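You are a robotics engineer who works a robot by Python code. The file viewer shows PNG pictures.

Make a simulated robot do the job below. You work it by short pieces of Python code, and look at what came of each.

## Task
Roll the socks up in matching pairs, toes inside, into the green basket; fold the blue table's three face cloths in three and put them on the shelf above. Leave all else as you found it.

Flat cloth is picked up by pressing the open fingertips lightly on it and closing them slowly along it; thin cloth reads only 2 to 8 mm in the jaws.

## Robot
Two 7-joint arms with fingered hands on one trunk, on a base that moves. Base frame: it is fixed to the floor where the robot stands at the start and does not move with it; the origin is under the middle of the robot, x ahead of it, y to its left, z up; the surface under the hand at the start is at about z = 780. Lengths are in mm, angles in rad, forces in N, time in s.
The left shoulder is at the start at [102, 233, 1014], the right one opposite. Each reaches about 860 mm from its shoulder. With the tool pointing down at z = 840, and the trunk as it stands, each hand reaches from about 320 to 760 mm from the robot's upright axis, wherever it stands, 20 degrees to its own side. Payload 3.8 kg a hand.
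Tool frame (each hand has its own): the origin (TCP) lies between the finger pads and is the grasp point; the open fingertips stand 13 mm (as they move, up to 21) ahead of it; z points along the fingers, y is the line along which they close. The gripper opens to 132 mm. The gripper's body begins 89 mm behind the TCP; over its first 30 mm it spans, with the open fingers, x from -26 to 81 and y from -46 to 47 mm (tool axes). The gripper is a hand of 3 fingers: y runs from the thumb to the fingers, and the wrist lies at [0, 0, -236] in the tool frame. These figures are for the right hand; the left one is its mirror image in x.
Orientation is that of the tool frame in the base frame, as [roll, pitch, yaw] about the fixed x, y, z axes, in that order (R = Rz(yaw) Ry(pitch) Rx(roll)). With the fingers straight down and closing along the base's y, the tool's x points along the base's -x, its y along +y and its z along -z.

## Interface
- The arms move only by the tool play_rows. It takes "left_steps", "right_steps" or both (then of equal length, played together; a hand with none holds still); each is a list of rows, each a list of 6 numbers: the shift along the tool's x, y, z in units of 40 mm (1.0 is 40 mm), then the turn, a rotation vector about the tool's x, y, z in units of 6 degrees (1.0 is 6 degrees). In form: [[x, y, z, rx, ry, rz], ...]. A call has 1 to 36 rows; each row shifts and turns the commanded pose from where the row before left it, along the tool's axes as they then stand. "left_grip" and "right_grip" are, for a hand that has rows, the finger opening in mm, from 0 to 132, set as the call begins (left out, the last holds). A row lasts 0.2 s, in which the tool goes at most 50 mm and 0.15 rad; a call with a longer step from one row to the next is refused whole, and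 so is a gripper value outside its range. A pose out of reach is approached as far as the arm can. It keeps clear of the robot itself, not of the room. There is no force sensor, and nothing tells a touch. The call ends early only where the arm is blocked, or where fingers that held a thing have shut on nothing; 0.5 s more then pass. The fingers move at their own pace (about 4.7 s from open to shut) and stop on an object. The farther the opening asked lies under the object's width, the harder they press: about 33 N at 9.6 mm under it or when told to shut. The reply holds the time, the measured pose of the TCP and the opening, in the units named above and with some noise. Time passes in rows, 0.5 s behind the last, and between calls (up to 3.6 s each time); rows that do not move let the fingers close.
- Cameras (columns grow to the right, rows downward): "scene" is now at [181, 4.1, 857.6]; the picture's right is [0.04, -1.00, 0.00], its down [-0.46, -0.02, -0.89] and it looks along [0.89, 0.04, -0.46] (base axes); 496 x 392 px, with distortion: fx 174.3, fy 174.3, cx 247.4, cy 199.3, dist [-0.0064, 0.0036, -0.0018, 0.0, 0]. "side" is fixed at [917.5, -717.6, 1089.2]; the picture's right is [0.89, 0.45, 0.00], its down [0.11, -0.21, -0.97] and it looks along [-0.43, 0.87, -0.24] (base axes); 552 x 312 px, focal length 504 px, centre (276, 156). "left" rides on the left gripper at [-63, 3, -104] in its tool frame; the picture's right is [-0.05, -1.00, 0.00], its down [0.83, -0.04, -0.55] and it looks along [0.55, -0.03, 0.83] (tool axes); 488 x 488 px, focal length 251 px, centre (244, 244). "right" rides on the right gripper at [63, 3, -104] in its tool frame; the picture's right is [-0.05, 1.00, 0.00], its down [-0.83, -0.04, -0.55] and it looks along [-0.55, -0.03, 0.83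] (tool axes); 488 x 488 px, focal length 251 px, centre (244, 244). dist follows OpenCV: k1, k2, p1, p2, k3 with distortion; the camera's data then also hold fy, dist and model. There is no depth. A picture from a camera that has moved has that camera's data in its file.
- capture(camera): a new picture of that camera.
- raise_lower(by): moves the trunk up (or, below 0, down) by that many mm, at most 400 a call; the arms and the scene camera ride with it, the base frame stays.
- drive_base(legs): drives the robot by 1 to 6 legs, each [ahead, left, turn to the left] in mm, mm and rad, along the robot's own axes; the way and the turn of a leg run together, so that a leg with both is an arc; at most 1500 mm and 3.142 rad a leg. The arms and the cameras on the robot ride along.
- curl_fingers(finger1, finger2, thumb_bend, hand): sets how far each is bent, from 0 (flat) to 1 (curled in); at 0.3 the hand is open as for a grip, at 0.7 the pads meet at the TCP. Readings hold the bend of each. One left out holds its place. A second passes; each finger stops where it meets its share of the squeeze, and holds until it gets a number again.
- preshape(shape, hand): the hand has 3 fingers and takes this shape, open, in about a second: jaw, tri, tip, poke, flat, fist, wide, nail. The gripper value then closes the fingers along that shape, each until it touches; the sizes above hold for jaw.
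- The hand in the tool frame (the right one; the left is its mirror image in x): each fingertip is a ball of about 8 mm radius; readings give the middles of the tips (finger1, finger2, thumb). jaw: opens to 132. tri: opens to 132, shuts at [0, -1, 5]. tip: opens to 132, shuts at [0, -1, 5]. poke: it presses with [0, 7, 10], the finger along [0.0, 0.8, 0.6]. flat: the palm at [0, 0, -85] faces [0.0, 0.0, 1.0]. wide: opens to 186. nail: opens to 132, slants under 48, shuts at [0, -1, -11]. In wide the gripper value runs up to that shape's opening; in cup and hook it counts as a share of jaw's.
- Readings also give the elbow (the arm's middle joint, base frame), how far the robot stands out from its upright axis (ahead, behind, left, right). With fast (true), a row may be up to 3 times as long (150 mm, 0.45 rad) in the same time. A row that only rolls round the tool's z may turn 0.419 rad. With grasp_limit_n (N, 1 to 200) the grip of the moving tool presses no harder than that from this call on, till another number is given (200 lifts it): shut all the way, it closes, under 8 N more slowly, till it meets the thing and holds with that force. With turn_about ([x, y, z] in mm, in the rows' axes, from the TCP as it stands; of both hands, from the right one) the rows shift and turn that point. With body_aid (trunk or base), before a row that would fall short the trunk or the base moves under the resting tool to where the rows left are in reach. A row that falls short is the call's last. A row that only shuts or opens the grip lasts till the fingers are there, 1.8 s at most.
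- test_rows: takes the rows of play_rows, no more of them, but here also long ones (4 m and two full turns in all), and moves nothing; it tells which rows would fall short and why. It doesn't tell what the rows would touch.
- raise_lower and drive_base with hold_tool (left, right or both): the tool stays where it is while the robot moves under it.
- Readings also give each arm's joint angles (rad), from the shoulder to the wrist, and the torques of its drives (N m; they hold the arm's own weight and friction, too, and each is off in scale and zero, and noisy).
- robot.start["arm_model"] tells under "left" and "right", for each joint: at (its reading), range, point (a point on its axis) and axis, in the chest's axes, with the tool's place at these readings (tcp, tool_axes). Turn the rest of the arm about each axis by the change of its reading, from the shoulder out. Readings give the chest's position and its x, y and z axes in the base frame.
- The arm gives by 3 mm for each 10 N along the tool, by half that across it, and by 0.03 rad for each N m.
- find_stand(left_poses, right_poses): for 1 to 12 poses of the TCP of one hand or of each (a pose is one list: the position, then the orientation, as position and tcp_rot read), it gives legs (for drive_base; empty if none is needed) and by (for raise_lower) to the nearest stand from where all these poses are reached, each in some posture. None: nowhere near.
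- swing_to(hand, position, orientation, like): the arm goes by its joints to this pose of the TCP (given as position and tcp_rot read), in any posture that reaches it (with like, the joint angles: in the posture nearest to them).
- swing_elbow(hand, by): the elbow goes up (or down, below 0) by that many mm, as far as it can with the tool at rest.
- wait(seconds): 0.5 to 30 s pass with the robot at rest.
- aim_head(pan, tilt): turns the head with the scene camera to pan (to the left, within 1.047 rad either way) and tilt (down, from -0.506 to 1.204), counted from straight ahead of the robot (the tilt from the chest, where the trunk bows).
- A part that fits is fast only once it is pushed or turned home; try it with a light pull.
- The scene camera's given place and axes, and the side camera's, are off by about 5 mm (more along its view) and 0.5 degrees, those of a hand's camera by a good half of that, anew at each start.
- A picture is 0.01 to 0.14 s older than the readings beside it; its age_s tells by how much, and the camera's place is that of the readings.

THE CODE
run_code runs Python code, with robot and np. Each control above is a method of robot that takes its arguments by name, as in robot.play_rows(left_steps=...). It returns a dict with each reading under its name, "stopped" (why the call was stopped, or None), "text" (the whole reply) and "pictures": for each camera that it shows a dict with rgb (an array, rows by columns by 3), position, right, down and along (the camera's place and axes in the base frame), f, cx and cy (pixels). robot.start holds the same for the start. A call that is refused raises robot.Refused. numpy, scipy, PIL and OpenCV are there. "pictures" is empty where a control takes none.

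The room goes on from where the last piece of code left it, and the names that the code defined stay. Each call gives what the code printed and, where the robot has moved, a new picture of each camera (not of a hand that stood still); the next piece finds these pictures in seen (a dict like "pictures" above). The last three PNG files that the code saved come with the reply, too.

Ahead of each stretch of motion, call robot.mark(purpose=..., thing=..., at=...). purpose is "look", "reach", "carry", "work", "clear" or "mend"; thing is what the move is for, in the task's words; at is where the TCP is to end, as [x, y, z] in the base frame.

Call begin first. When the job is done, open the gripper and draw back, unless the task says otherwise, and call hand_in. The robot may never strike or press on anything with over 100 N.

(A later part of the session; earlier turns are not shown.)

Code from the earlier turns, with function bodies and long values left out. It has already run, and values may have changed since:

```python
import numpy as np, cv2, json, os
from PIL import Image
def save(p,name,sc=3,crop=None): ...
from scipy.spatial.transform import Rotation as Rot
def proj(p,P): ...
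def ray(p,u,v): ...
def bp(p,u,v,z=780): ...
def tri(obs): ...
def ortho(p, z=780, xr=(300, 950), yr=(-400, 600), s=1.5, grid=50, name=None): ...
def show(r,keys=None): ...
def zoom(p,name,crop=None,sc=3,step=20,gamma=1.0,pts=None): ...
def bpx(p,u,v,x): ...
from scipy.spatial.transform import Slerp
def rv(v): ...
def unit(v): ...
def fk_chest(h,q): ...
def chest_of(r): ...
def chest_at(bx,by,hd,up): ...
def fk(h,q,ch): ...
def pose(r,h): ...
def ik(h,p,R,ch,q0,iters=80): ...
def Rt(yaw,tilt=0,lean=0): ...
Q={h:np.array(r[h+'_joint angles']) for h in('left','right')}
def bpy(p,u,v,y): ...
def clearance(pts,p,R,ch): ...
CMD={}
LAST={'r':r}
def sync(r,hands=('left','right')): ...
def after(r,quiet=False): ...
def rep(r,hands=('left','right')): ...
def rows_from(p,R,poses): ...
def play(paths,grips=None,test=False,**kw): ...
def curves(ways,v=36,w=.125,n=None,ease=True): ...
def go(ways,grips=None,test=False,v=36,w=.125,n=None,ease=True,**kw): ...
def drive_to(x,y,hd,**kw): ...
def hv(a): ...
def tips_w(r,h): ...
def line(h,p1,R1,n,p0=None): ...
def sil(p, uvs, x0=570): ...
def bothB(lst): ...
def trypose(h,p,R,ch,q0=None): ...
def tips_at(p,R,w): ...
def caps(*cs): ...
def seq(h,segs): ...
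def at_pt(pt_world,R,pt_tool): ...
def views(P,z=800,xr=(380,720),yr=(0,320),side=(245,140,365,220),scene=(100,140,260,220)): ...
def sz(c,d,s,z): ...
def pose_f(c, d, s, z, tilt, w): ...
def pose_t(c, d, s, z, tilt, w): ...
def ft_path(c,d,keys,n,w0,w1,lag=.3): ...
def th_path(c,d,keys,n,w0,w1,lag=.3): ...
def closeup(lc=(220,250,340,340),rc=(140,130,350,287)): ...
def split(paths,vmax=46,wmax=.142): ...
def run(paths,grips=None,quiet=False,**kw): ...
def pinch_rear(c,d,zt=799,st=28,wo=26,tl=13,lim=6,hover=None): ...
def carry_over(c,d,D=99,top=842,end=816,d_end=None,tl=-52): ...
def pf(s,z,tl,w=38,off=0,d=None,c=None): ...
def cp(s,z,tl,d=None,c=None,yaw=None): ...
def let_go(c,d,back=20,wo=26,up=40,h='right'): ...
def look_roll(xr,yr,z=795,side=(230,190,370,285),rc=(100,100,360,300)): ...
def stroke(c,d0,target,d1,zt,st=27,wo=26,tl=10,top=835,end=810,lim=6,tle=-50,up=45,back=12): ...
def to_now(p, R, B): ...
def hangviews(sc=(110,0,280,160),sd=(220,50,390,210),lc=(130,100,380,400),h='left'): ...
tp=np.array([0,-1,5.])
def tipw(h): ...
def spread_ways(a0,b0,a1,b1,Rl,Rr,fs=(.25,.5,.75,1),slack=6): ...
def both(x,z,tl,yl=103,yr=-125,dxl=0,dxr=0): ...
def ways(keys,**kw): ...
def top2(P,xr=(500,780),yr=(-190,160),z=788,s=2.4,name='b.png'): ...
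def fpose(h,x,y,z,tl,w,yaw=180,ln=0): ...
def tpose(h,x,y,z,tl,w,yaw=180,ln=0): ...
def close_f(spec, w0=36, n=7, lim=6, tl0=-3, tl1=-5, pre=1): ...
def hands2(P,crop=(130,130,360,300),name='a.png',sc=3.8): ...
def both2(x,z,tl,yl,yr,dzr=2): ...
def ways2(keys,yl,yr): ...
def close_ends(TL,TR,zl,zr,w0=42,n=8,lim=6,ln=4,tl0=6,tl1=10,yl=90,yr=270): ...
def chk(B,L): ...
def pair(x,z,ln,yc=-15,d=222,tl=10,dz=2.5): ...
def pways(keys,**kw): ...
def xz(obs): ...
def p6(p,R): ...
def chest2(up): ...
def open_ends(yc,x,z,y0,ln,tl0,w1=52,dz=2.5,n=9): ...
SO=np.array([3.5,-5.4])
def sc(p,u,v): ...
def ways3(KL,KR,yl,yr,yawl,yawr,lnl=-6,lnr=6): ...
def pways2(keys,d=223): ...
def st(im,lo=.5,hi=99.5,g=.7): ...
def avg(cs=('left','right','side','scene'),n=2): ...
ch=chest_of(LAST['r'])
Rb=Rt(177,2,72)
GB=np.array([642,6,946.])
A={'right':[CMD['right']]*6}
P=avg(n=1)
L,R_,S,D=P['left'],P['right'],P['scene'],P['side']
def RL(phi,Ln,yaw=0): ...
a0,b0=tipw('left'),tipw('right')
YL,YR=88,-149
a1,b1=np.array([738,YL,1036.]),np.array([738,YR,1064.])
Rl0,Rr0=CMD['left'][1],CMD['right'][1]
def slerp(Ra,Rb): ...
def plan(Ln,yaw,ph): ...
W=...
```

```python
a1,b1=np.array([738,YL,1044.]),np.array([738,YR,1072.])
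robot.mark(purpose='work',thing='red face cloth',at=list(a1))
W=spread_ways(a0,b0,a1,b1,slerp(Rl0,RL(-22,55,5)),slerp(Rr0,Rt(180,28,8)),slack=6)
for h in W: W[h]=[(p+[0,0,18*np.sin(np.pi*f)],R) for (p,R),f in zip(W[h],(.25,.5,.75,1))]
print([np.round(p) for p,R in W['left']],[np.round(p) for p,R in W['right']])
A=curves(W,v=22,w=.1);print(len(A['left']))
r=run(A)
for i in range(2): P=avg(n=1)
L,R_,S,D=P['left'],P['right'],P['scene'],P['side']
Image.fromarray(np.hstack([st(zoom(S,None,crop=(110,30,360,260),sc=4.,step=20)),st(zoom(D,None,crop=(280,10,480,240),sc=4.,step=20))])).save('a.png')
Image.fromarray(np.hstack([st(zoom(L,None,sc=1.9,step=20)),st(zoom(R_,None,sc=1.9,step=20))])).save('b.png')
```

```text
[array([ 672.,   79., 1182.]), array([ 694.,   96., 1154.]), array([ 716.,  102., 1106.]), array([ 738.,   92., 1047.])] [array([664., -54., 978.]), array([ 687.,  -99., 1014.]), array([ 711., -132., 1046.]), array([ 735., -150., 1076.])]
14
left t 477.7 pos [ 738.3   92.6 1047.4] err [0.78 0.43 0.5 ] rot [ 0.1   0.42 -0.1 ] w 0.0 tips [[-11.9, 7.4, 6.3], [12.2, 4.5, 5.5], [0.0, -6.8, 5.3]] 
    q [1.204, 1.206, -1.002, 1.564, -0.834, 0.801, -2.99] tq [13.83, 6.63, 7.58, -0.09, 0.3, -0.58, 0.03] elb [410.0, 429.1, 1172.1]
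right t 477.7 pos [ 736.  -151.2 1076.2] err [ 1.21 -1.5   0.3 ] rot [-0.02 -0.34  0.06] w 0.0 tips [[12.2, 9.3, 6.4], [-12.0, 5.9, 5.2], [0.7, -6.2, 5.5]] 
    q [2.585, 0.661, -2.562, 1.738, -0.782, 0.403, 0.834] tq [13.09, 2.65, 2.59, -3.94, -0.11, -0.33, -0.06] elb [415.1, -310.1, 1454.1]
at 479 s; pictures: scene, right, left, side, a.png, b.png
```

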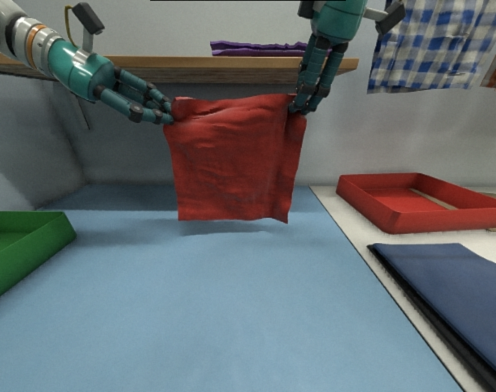

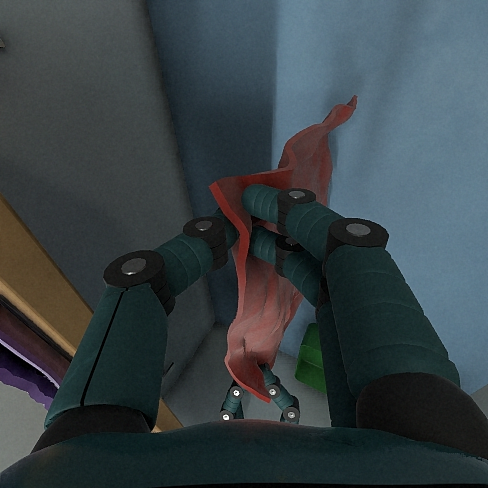

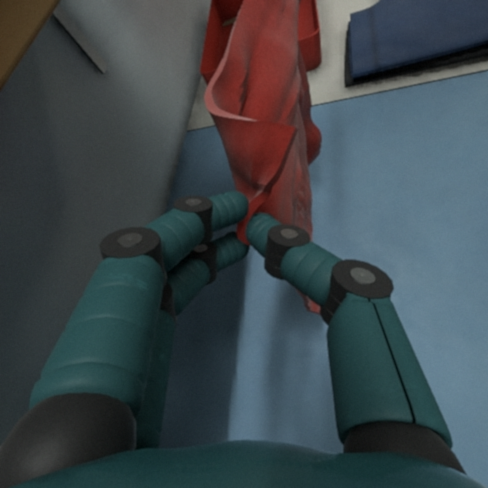

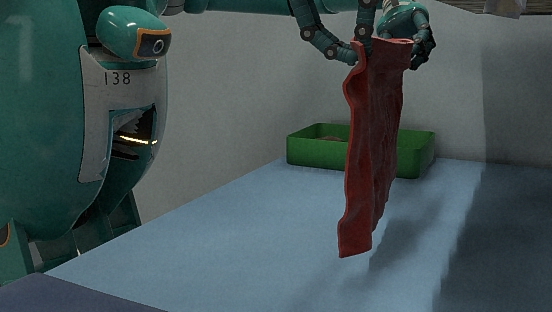

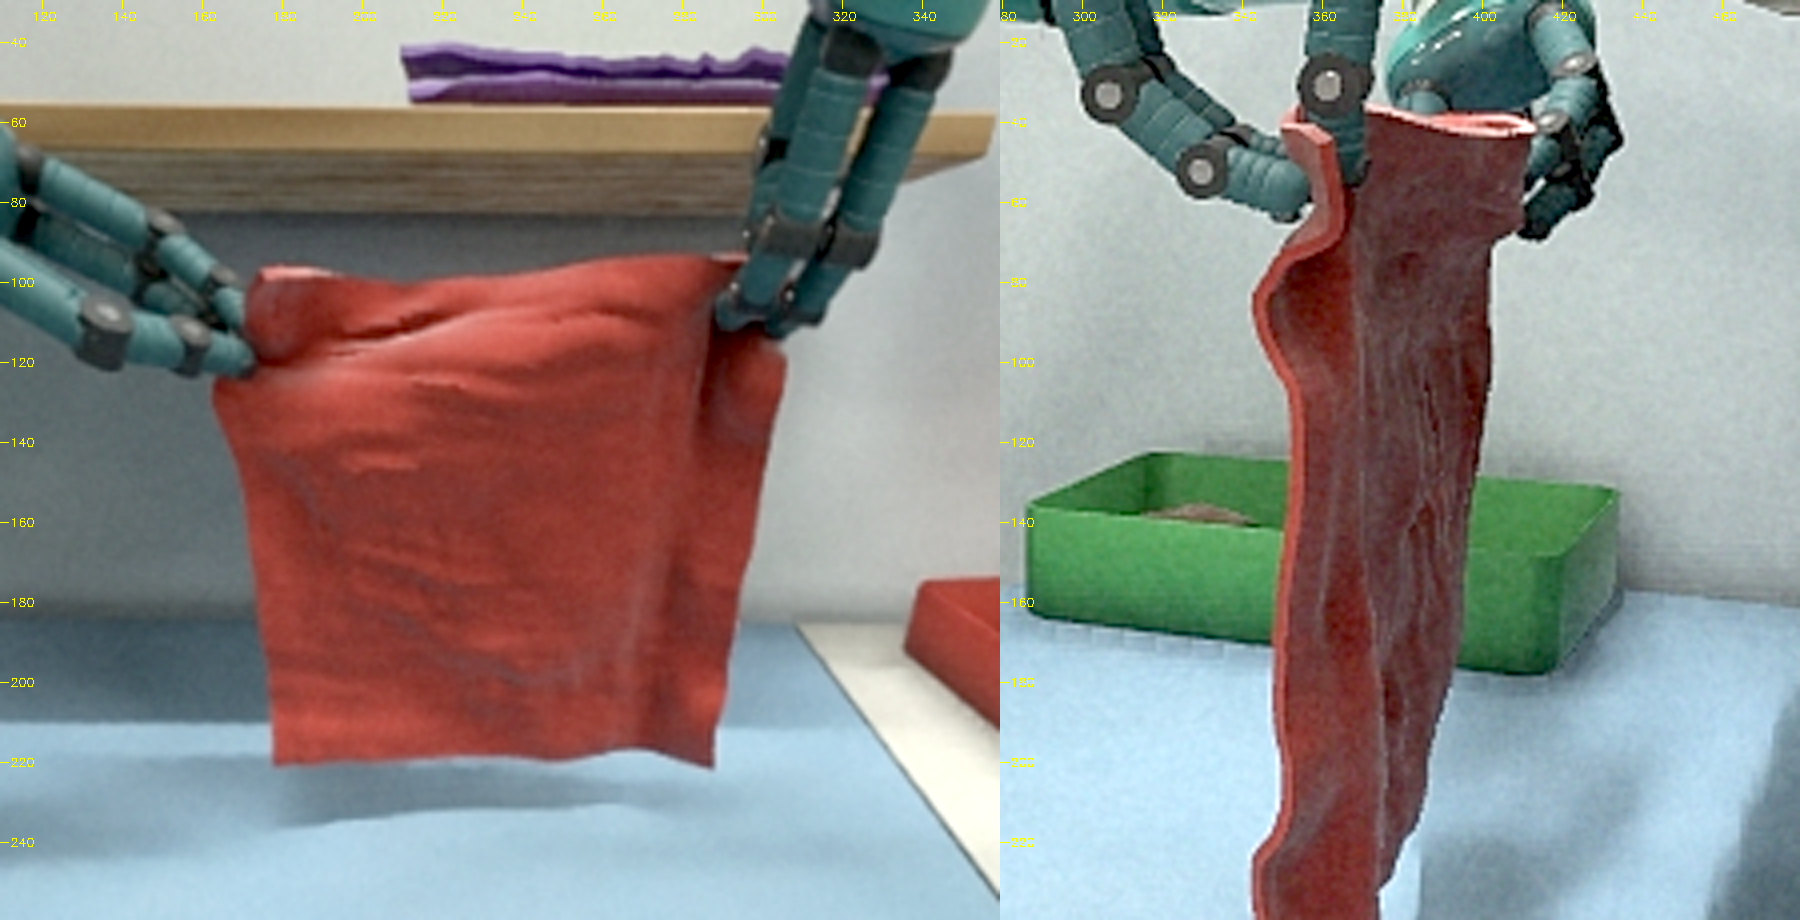

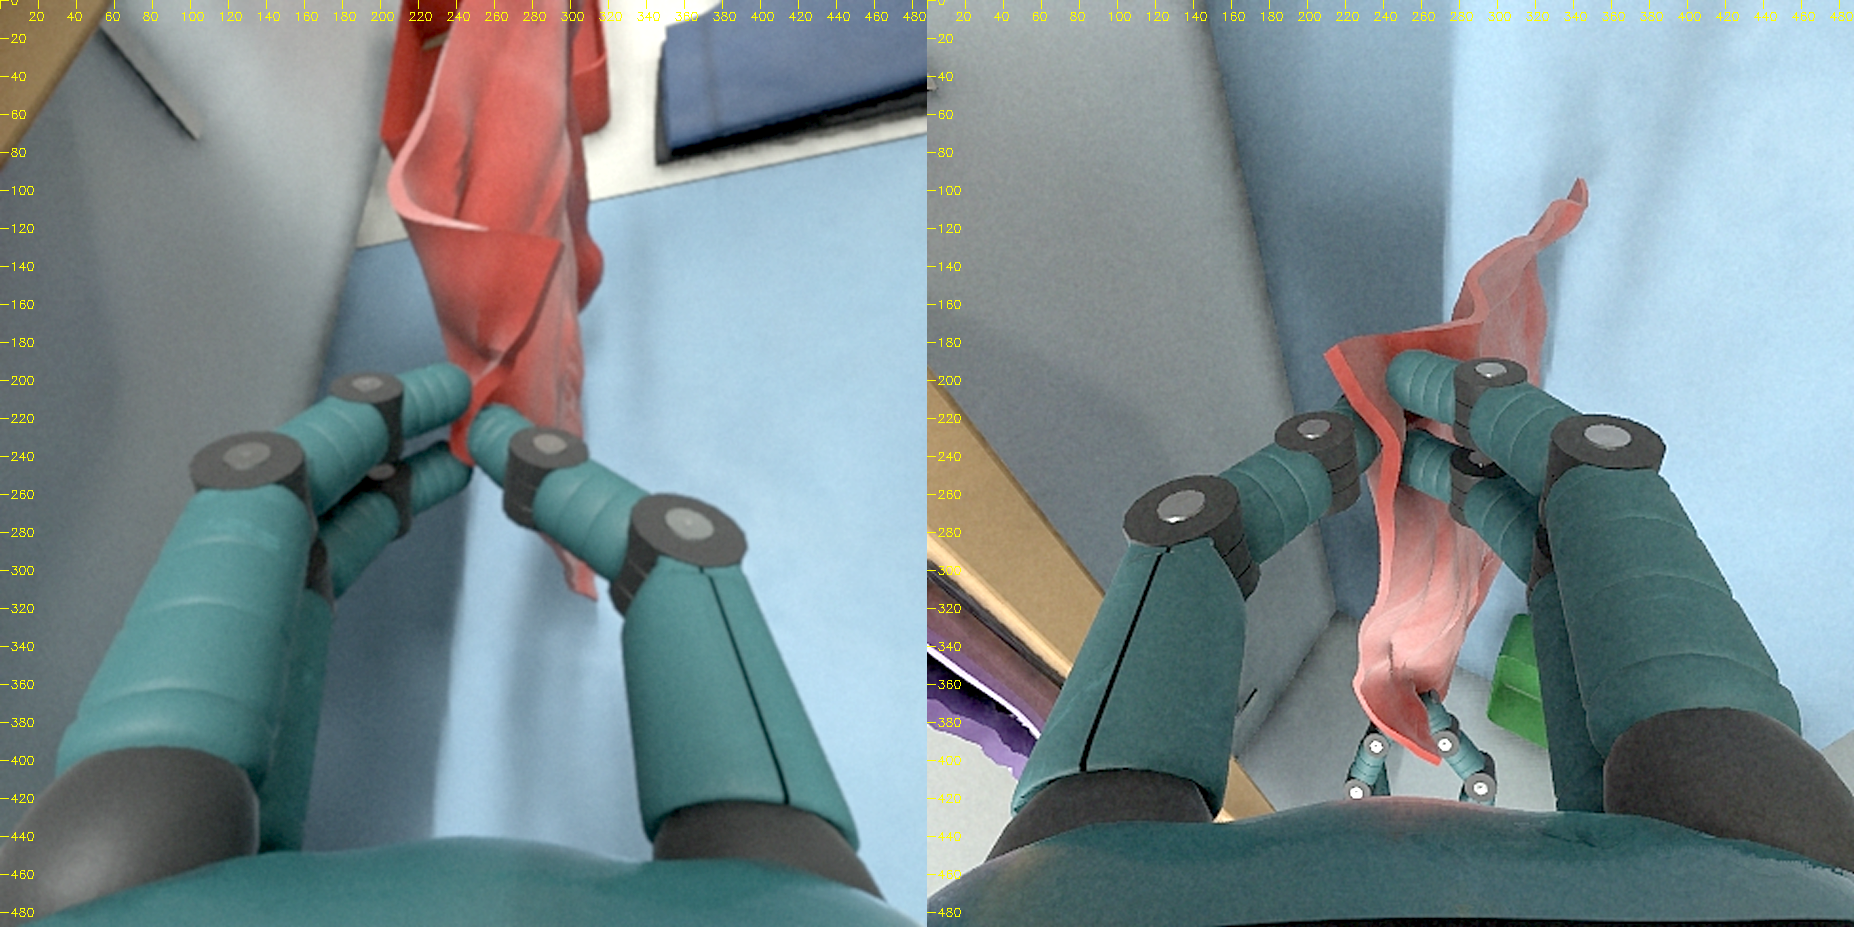

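```python
print('BL',tri([sc(S,178,221),(L,313,316)]),tri([(S,178,221),(L,313,316)]))
print('BR',tri([sc(S,287.5,221.5),(R_,342,95)]),tri([(D,339,257),(R_,342,95)]))
print('O',tri([sc(S,175,96),(L,295,126)]),tri([(R_,270,402),(L,295,126)]))
print('B',tri([(R_,210,186),(D,361,45)]))
Image.fromarray(st(zoom(D,None,crop=(320,190,420,280),sc=9.,step=10))).save('a.png')
```

```text
BL (array([726.39, 102.88, 831.94]), [1.4152359648624697, 1.4152359648622919]) (array([724.28, 106.73, 820.7 ]), [4.567622102386837, 4.567622102387002])
BR (array([ 741.4 , -160.35,  823.85]), [4.084984567797577, 4.084984567797529]) (array([ 735.76, -160.04,  821.21]), [8.696384505870272, 8.696384505870538])
O (array([ 711.95,   58.71, 1081.56]), [4.743704090186182, 4.743704090186043]) (array([ 713.81,   62.86, 1079.82]), [3.009223381374411, 3.0092233813744964])
B (array([ 749.73, -173.77, 1078.29]), [1.0267798633514715, 1.0267798633513612])
at 479 s; pictures: a.png
```

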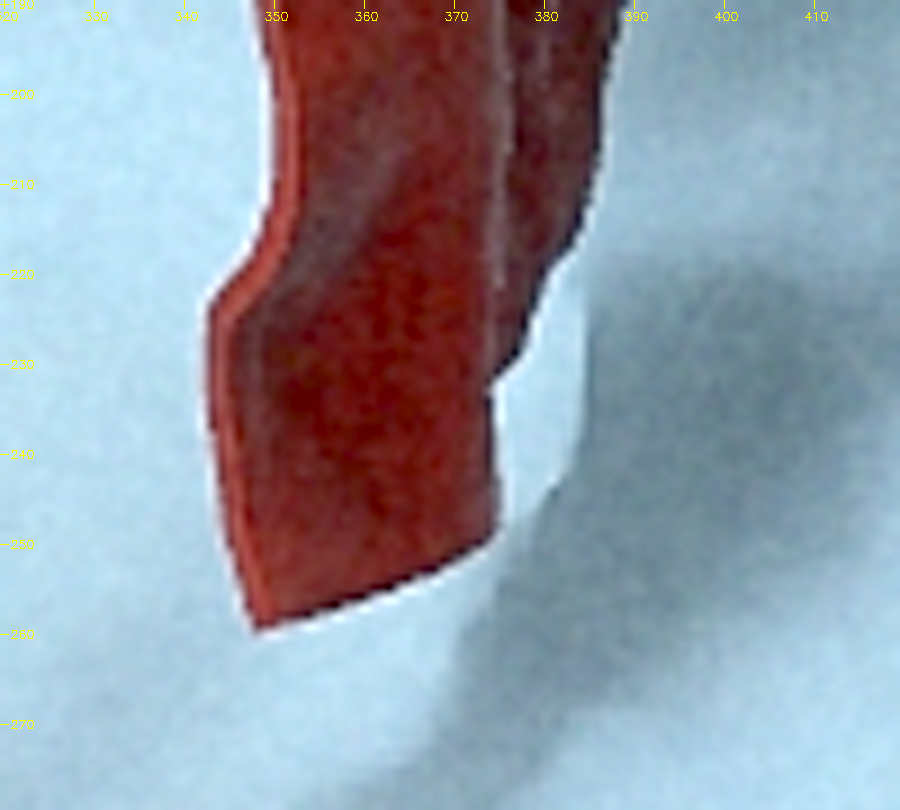

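```python
KR=[(745,1042,30),(722,1021,30),(668,988,27),(603,924,20),(558,870,5)]
KL=[(746,1013,-20),(726,992,-20),(680,963,-20),(620,902,-15),(564,843,-2)]
robot.mark(purpose='work',thing='red face cloth',at=[564,YL,845])
W={'left':[at_pt([x,YL,z],RL(p,55,yw),tp) for (x,z,p),yw in zip(KL,(10,12,12,10,6))],'right':[at_pt([x,YR,z],Rt(180,t,7),tp) for x,z,t in KR]}
A=curves(W,v=24,w=.11);print(len(A['left']))
r=run(A)
P=avg(n=1)
L,R_,S,D=P['left'],P['right'],P['scene'],P['side']
Image.fromarray(np.hstack([st(zoom(S,None,crop=(90,170,360,320),sc=4.,step=20)),st(zoom(D,None,crop=(200,130,440,280),sc=4.,step=20))])).save('a.png')
Image.fromarray(np.hstack([st(zoom(L,None,sc=1.9,step=20)),st(zoom(R_,None,sc=1.9,step=20))])).save('c.png')
top2(P,xr=(500,820),yr=(-210,150),z=783,s=2.4)
```

```text
14
left t 482.5 pos [564.3  93.4 846.6] err [-0.17  1.22  0.71] rot [ 0.18  0.27 -0.03] w 0.0 tips [[-11.9, 7.4, 6.3], [12.2, 4.5, 5.5], [0.0, -6.8, 5.3]] 
    q [0.658, 1.232, -0.956, 1.887, -1.009, 0.651, -2.883] tq [9.19, 8.65, 6.39, 2.25, 0.28, -0.3, 0.02] elb [324.9, 464.2, 1086.0]
right t 482.5 pos [ 557.6 -149.6  875.3] err [1.03 0.01 0.44] rot [-0.13 -0.3   0.02] w 0.0 tips [[12.2, 9.3, 6.4], [-11.9, 6.7, 6.9], [-0.2, -6.1, 6.0]] 
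    q [2.053, 0.801, -2.182, 2.086, -1.592, 0.621, 1.587] tq [13.91, 3.31, 4.42, 0.14, -0.19, 0.0, -0.02] elb [492.0, -381.9, 1324.0]
at 483 s; pictures: scene, right, left, side, c.png, b.png
```

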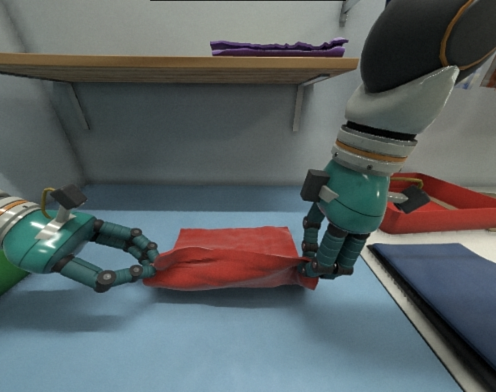

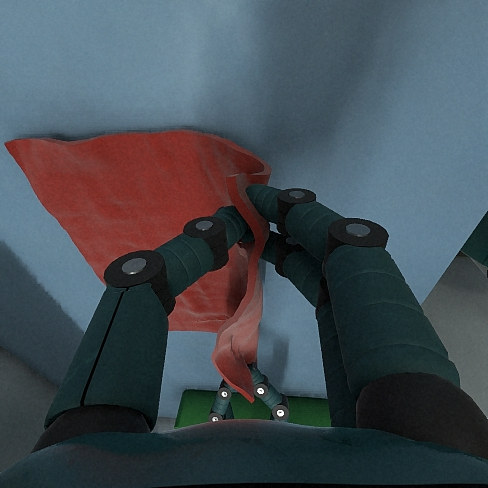

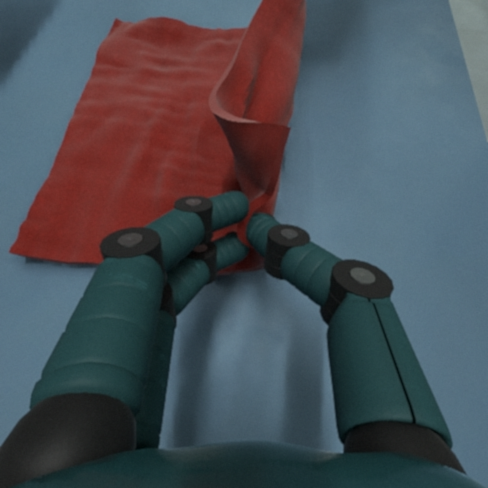

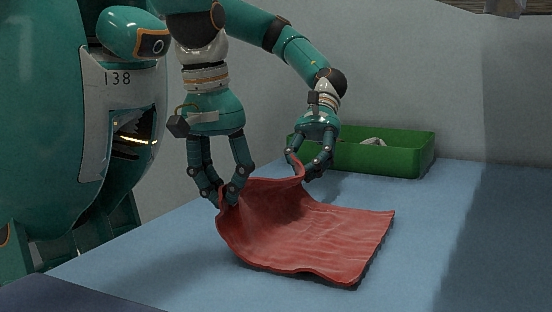

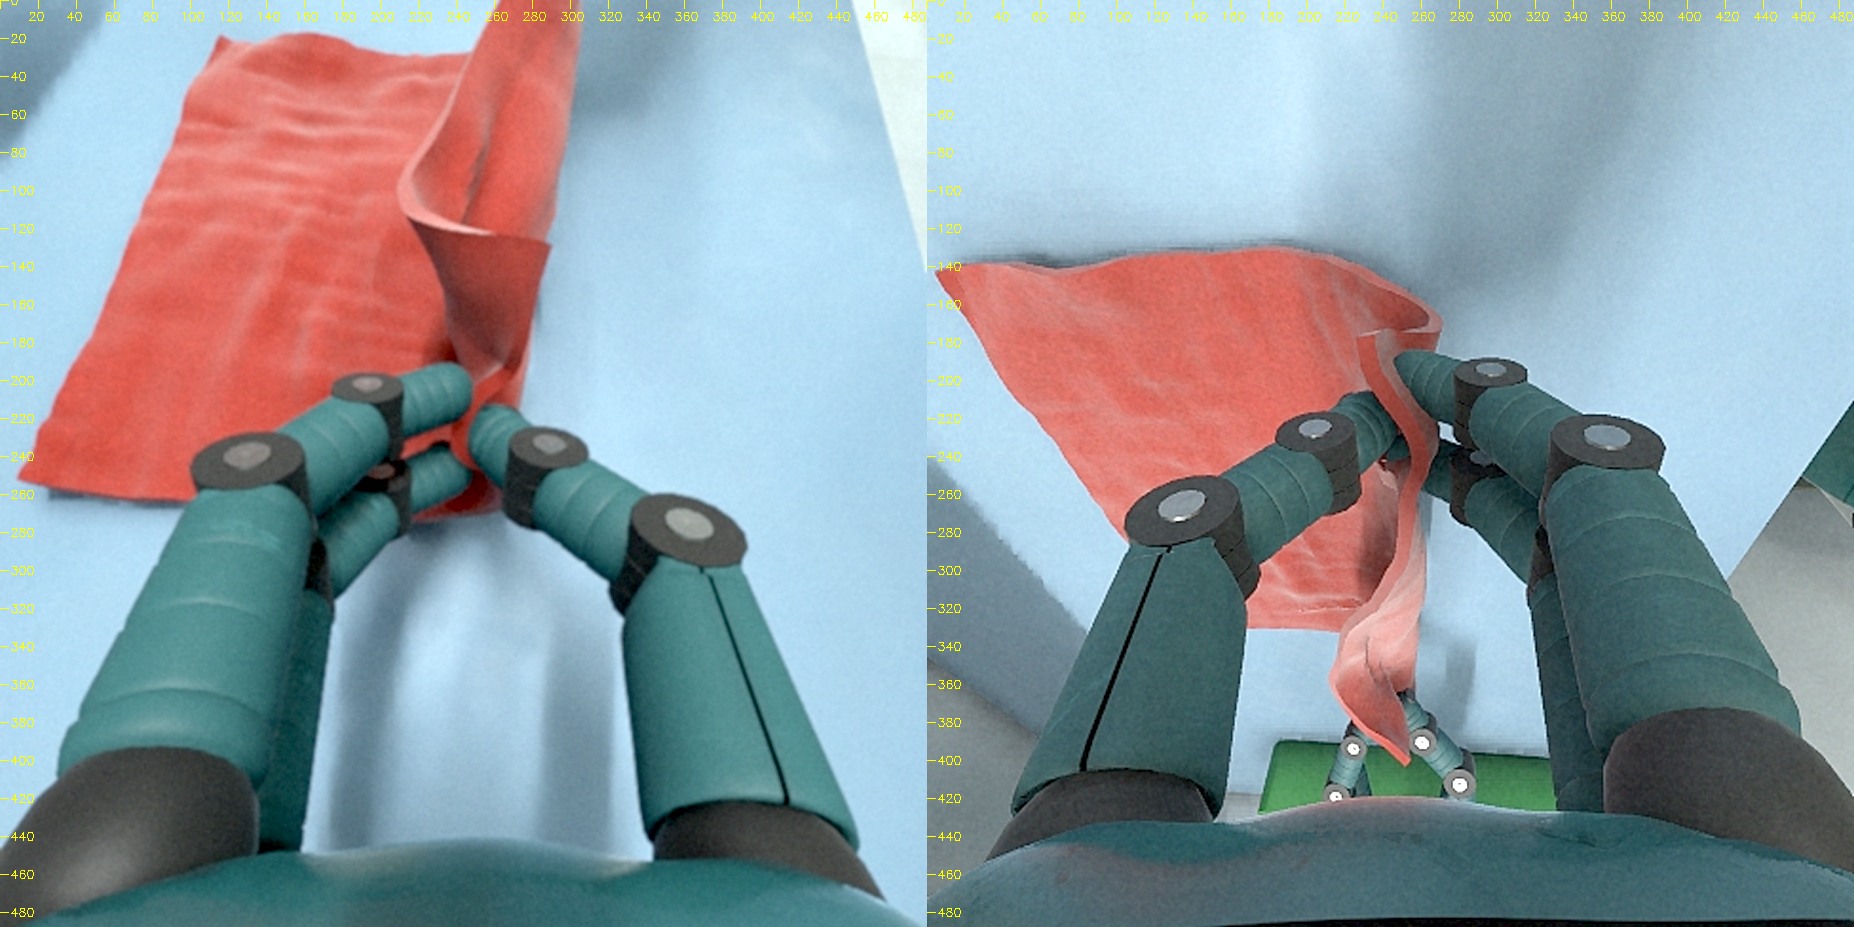

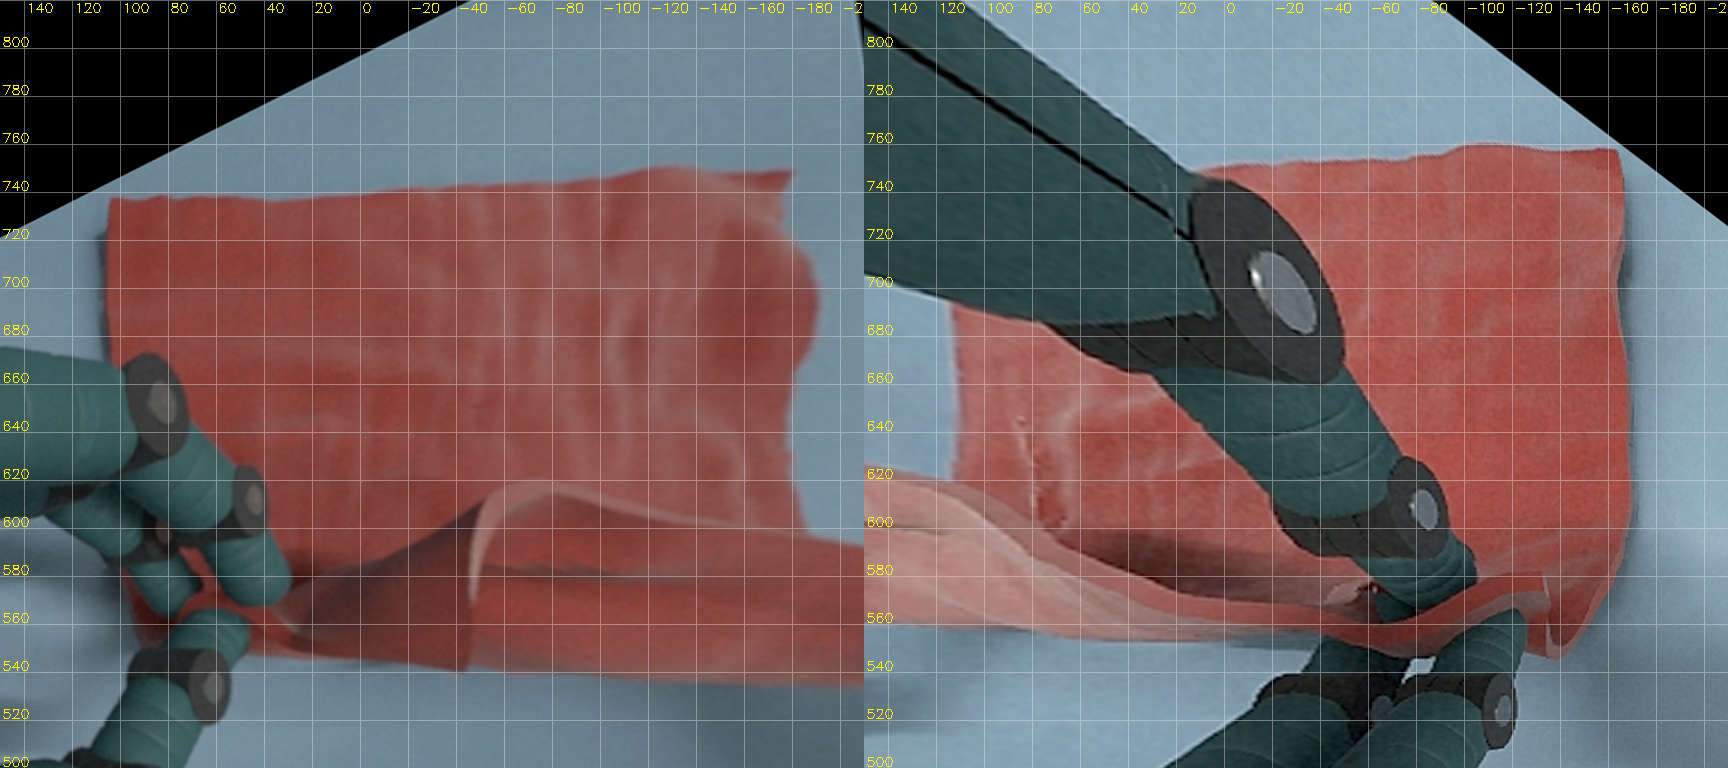

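```python
print('FL',tri([(L,10.5,251.5),(D,395,211)]),bp(L,10.5,251.5,784),bp(L,10.5,251.5,790))
print('FR',tri([(R_,5,143),(D,352,287)]),tri([(R_,5,143),(L,116,19)]),bp(R_,5,143,787))
def low(R,w=0):
    out=[]
    for v,rad in (((12,8+w/2,5),8),((21,26+w/2,-14),10),((22,42+w/2.5,-42),11),((22,36,-92),12)):
        out.append((R@(np.array(v)-tp))[2]-rad*np.hypot(R[2,1],R[2,2]))
    return np.round(out)
for ph in (20,30,40):
    for Ln in (50,58,65): print(ph,Ln,low(RL(ph,Ln,3)),low(RL(ph,Ln,3),24))
```

```text
FL (array([731.58, 106.12, 791.33]), [3.11370297859258, 3.113702978592763]) [734.86 103.76 784.  ] [728.83 105.08 790.  ]
FR (array([ 748.89, -166.78,  786.77]), [2.4939473718410334, 2.493947371841285]) (array([ 742.41, -167.08,  791.56]), [2.83844677495374, 2.838446774953811]) [ 751.76 -164.95  787.  ]
20 50 [-17. -19.  -9.  23.] [-21. -24. -12.  23.]
20 58 [-17. -22. -15.  12.] [-22. -26. -18.  12.]
20 65 [-17. -24. -20.   2.] [-22. -29. -23.   2.]
30 50 [-18. -24. -17.  14.] [-24. -30. -22.  14.]
30 58 [-19. -26. -22.   4.] [-25. -32. -27.   4.]
30 65 [-19. -29. -27.  -5.] [-25. -35. -32.  -5.]
40 50 [-19. -28. -25.   4.] [-27. -35. -31.   4.]
40 58 [-20. -30. -30.  -5.] [-27. -38. -36.  -5.]
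40 65 [-20. -32. -34. -13.] [-28. -40. -40. -13.]
at 483 s; pictures: none, as the robot has not moved
```

```python
KR=[(585,848,-8),(612,820,-22),(629,804,-28)]
KL=[(571,833,9),(578,822,21),(582,815,28)]
robot.mark(purpose='work',thing='red face cloth',at=[582,YL,818])
W={'left':[at_pt([x,YL+dy,z],RL(p,Ln,yw),tp) for (x,z,p),yw,Ln,dy in zip(KL,(5,4,3),(56,57,58),(0,0,0))],
   'right':[at_pt([x,YR+dy,z],Rt(yw,t,7),tp) for (x,z,t),yw,dy in zip(KR,(181,182,183),(1,2,3))]}
A=curves(W,v=15,w=.09);print(len(A['left']))
r=run(A)
P=avg(n=1)
L,R_,S,D=P['left'],P['right'],P['scene'],P['side']
Image.fromarray(np.hstack([st(zoom(S,None,crop=(90,170,360,320),sc=3.6,step=20)),st(zoom(D,None,crop=(180,150,420,300),sc=3.6,step=20))])).save('a.png')
Image.fromarray(np.hstack([st(zoom(L,None,sc=1.9,step=20)),st(zoom(R_,None,sc=1.9,step=20))])).save('c.png')
top2(P,xr=(500,820),yr=(-210,150),z=786,s=2.4)
```

```text
9
left t 485.0 pos [584.4  93.2 817.9] err [0.47 0.91 0.93] rot [-0.    0.27 -0.11] w 0.0 tips [[-11.2, 5.9, 6.1], [12.2, 4.5, 5.5], [0.0, -6.8, 5.3]] 
    q [0.815, 0.983, -1.023, 1.386, -0.784, 1.148, -2.759] tq [11.82, 7.91, 6.38, 2.0, 0.53, 0.0, 0.04] elb [384.2, 410.1, 1049.0]
right t 485.0 pos [ 631.4 -145.8  808.4] err [ 0.92  0.73 -0.45] rot [-0.24 -0.23 -0.32] w 0.0 tips [[12.2, 9.3, 6.4], [-12.8, 7.1, 6.8], [-0.2, -6.1, 6.0]] 
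    q [1.588, 0.463, -1.887, 0.929, -0.812, 1.381, 0.531] tq [17.94, 5.23, 4.0, -0.57, 0.12, 0.27, 0.02] elb [527.1, -317.9, 1157.9]
at 485 s; pictures: scene, right, left, side, a.png, c.png, b.png
```

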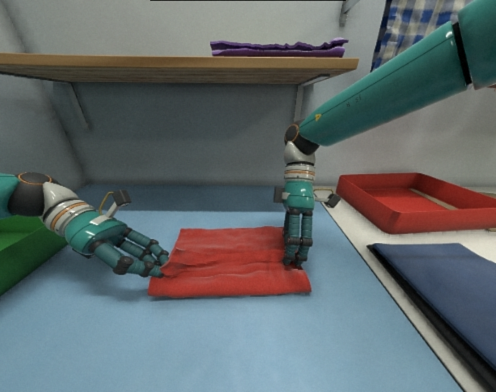

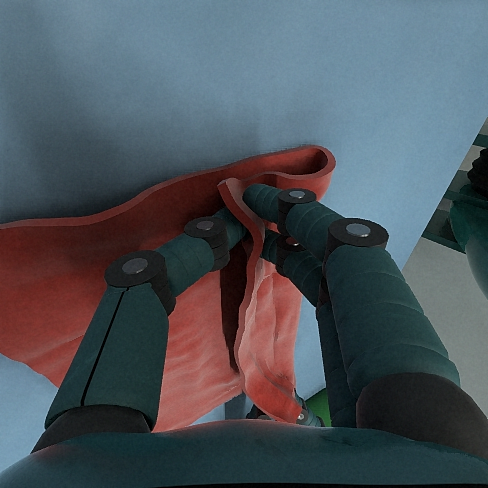

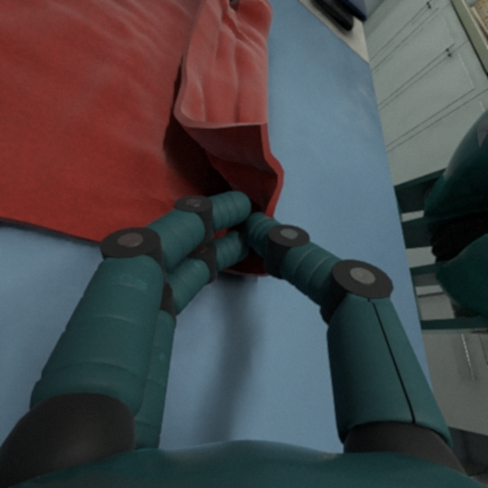

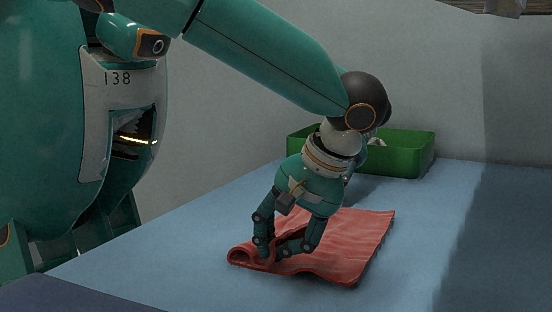

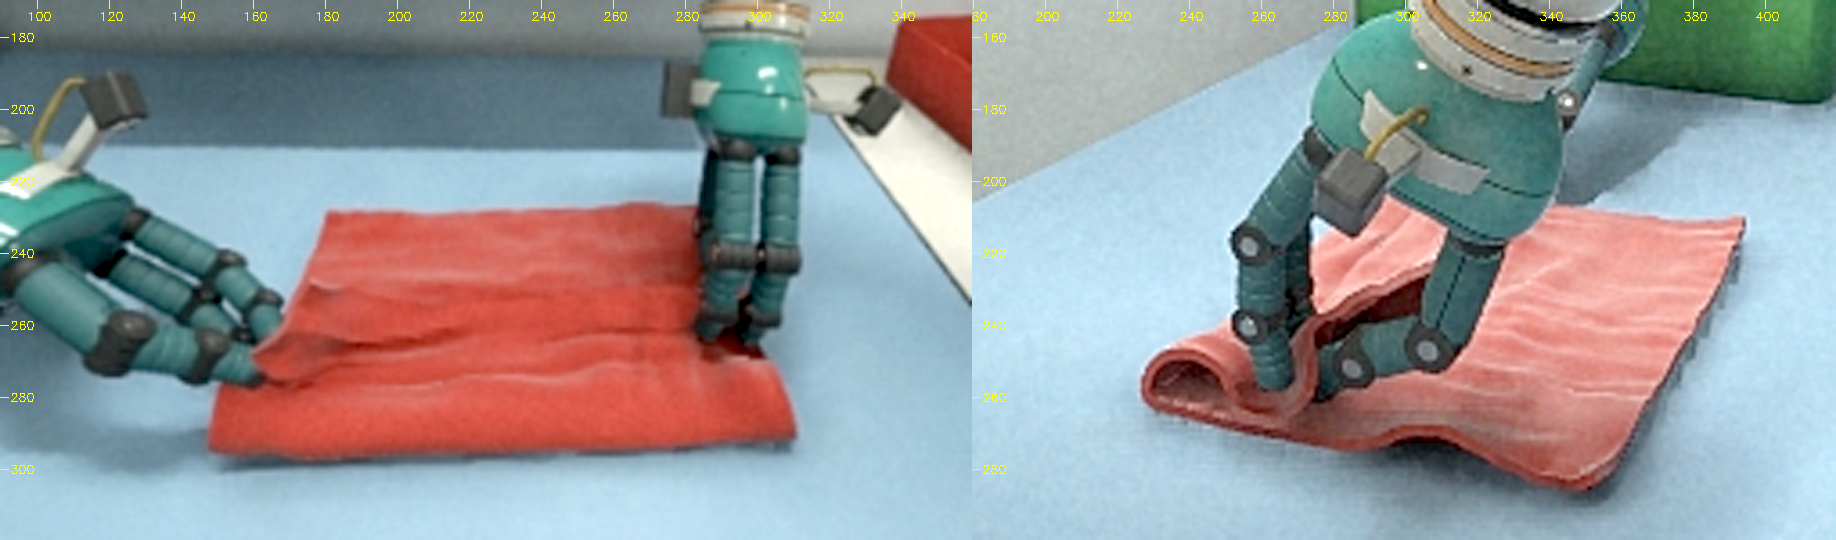

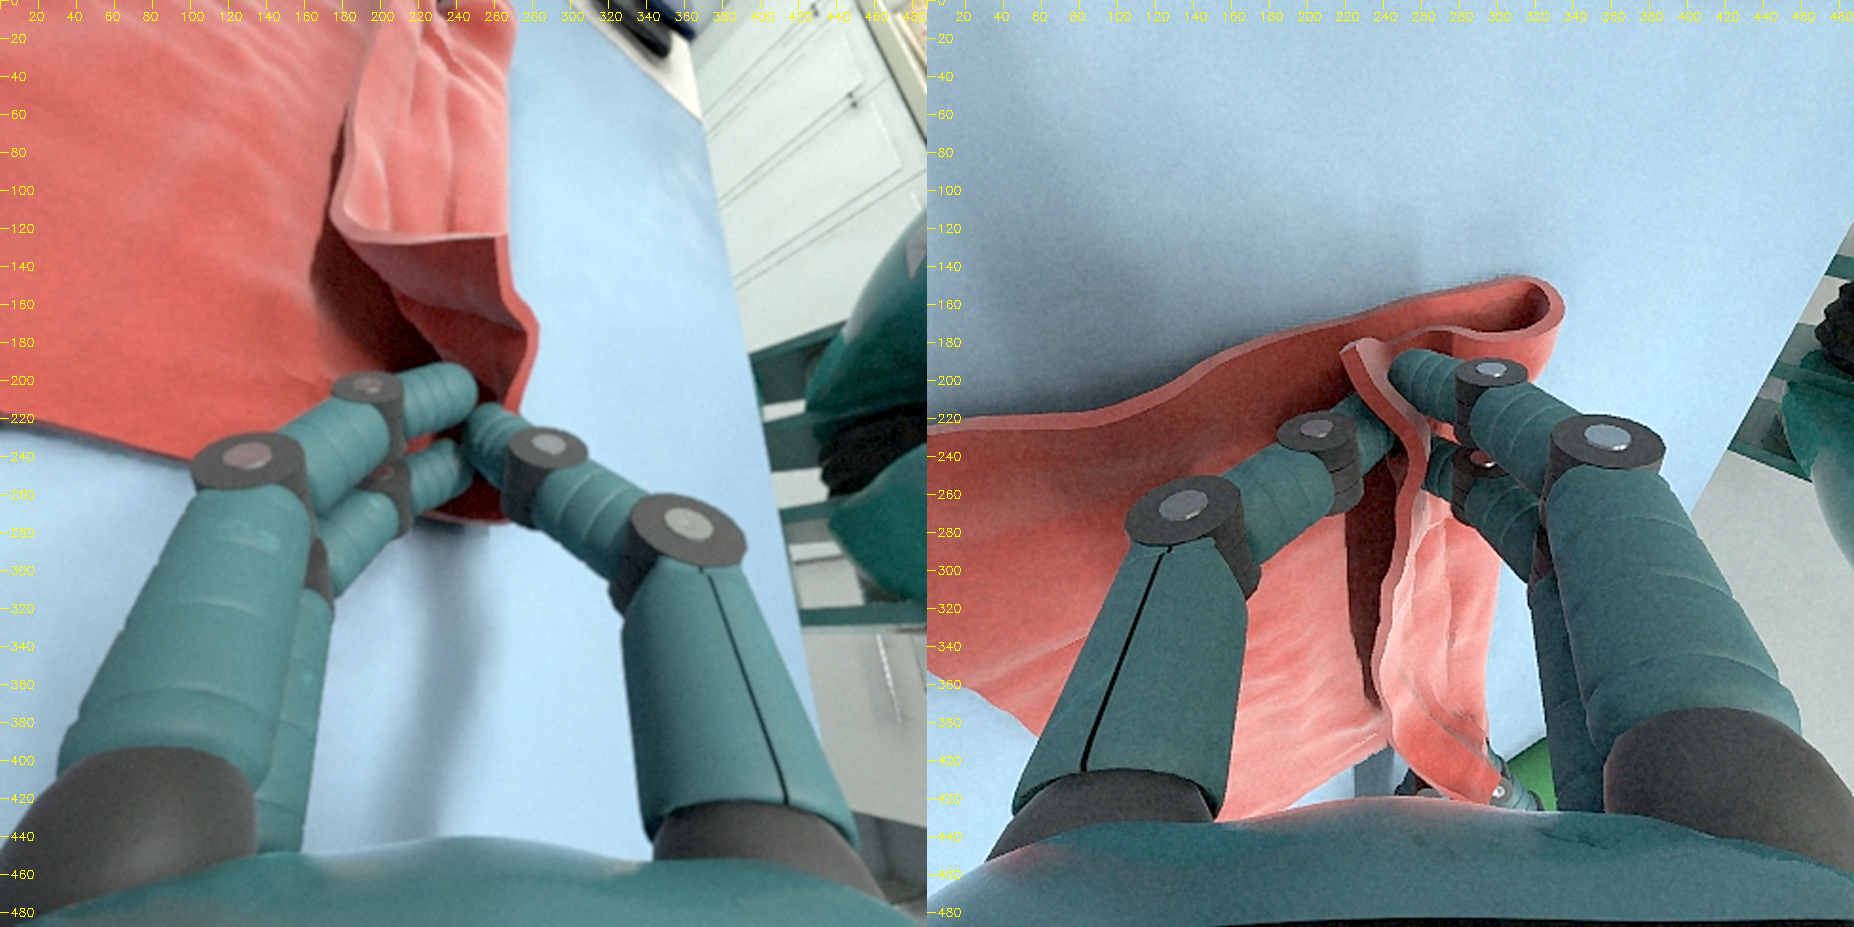

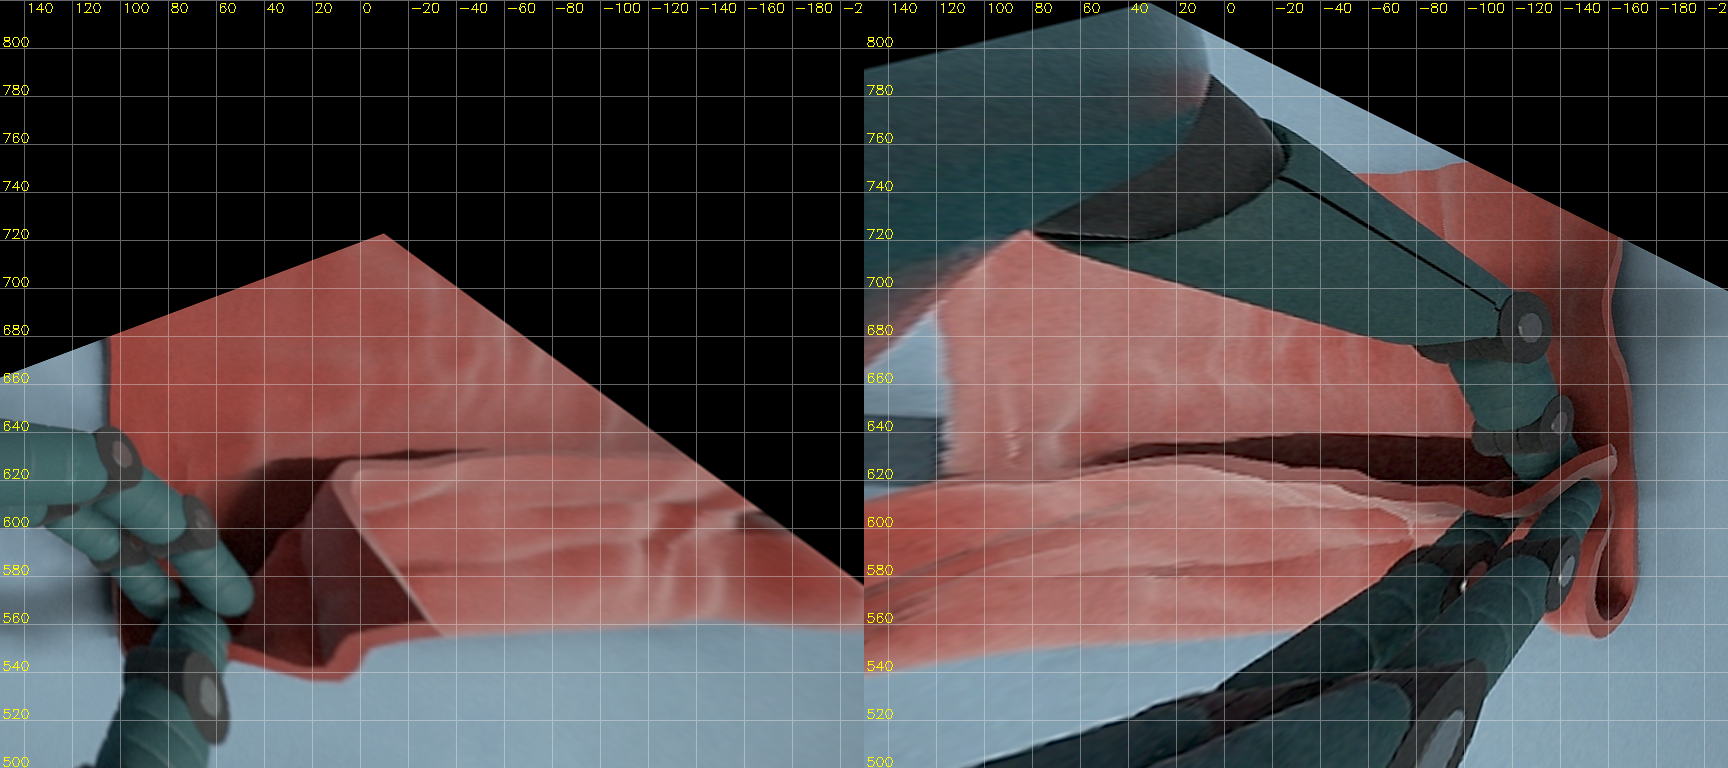

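```python
P=avg(n=3)
L,R_,S,D=P['left'],P['right'],P['scene'],P['side']
Image.fromarray(np.hstack([st(zoom(L,None,crop=(150,90,330,300),sc=4.5,step=10),g=.6),st(zoom(S,None,crop=(135,235,215,305),sc=13.5,step=10))])).save('a.png')
print('O',tri([(L,265,124),(R_,301,411)]),tri([(L,265,124),sc(S,175,249)]))
print('fold R',tri([(R_,335,160),(D,227,257)]))
for u in (150,180,230,280,310): print('fold',u,bp(*sc(S,u,291 if u<240 else 288.5),792))
print('far',bp(*sc(S,180,228.5),786),bp(*sc(S,280,226.5),788))
print(tips_w(LAST['r'],'left'))
```

```text
O (array([592.73,  52.01, 846.83]), [1.0697828020190678, 1.0697828020192912]) (array([601.53,  62.92, 856.7 ]), [3.3866817392236004, 3.386681739223483])
fold R (array([ 559.31, -160.54,  785.54]), [3.1421242126815354, 3.142124212681558])
fold 150 [571.29 105.41 792.  ]
fold 180 [571.61  53.71 792.  ]
fold 230 [572.04 -32.47 792.  ]
fold 280 [ 577.04 -119.5   792.  ]
fold 310 [ 577.07 -171.94  792.  ]
far [759.46 115.63 786.  ] [ 766.79 -153.68  788.  ]
[[593.05  82.39 820.33]
 [582.04  95.3  804.14]
 [577.29  88.36 818.49]]
at 485 s; pictures: a.png
```

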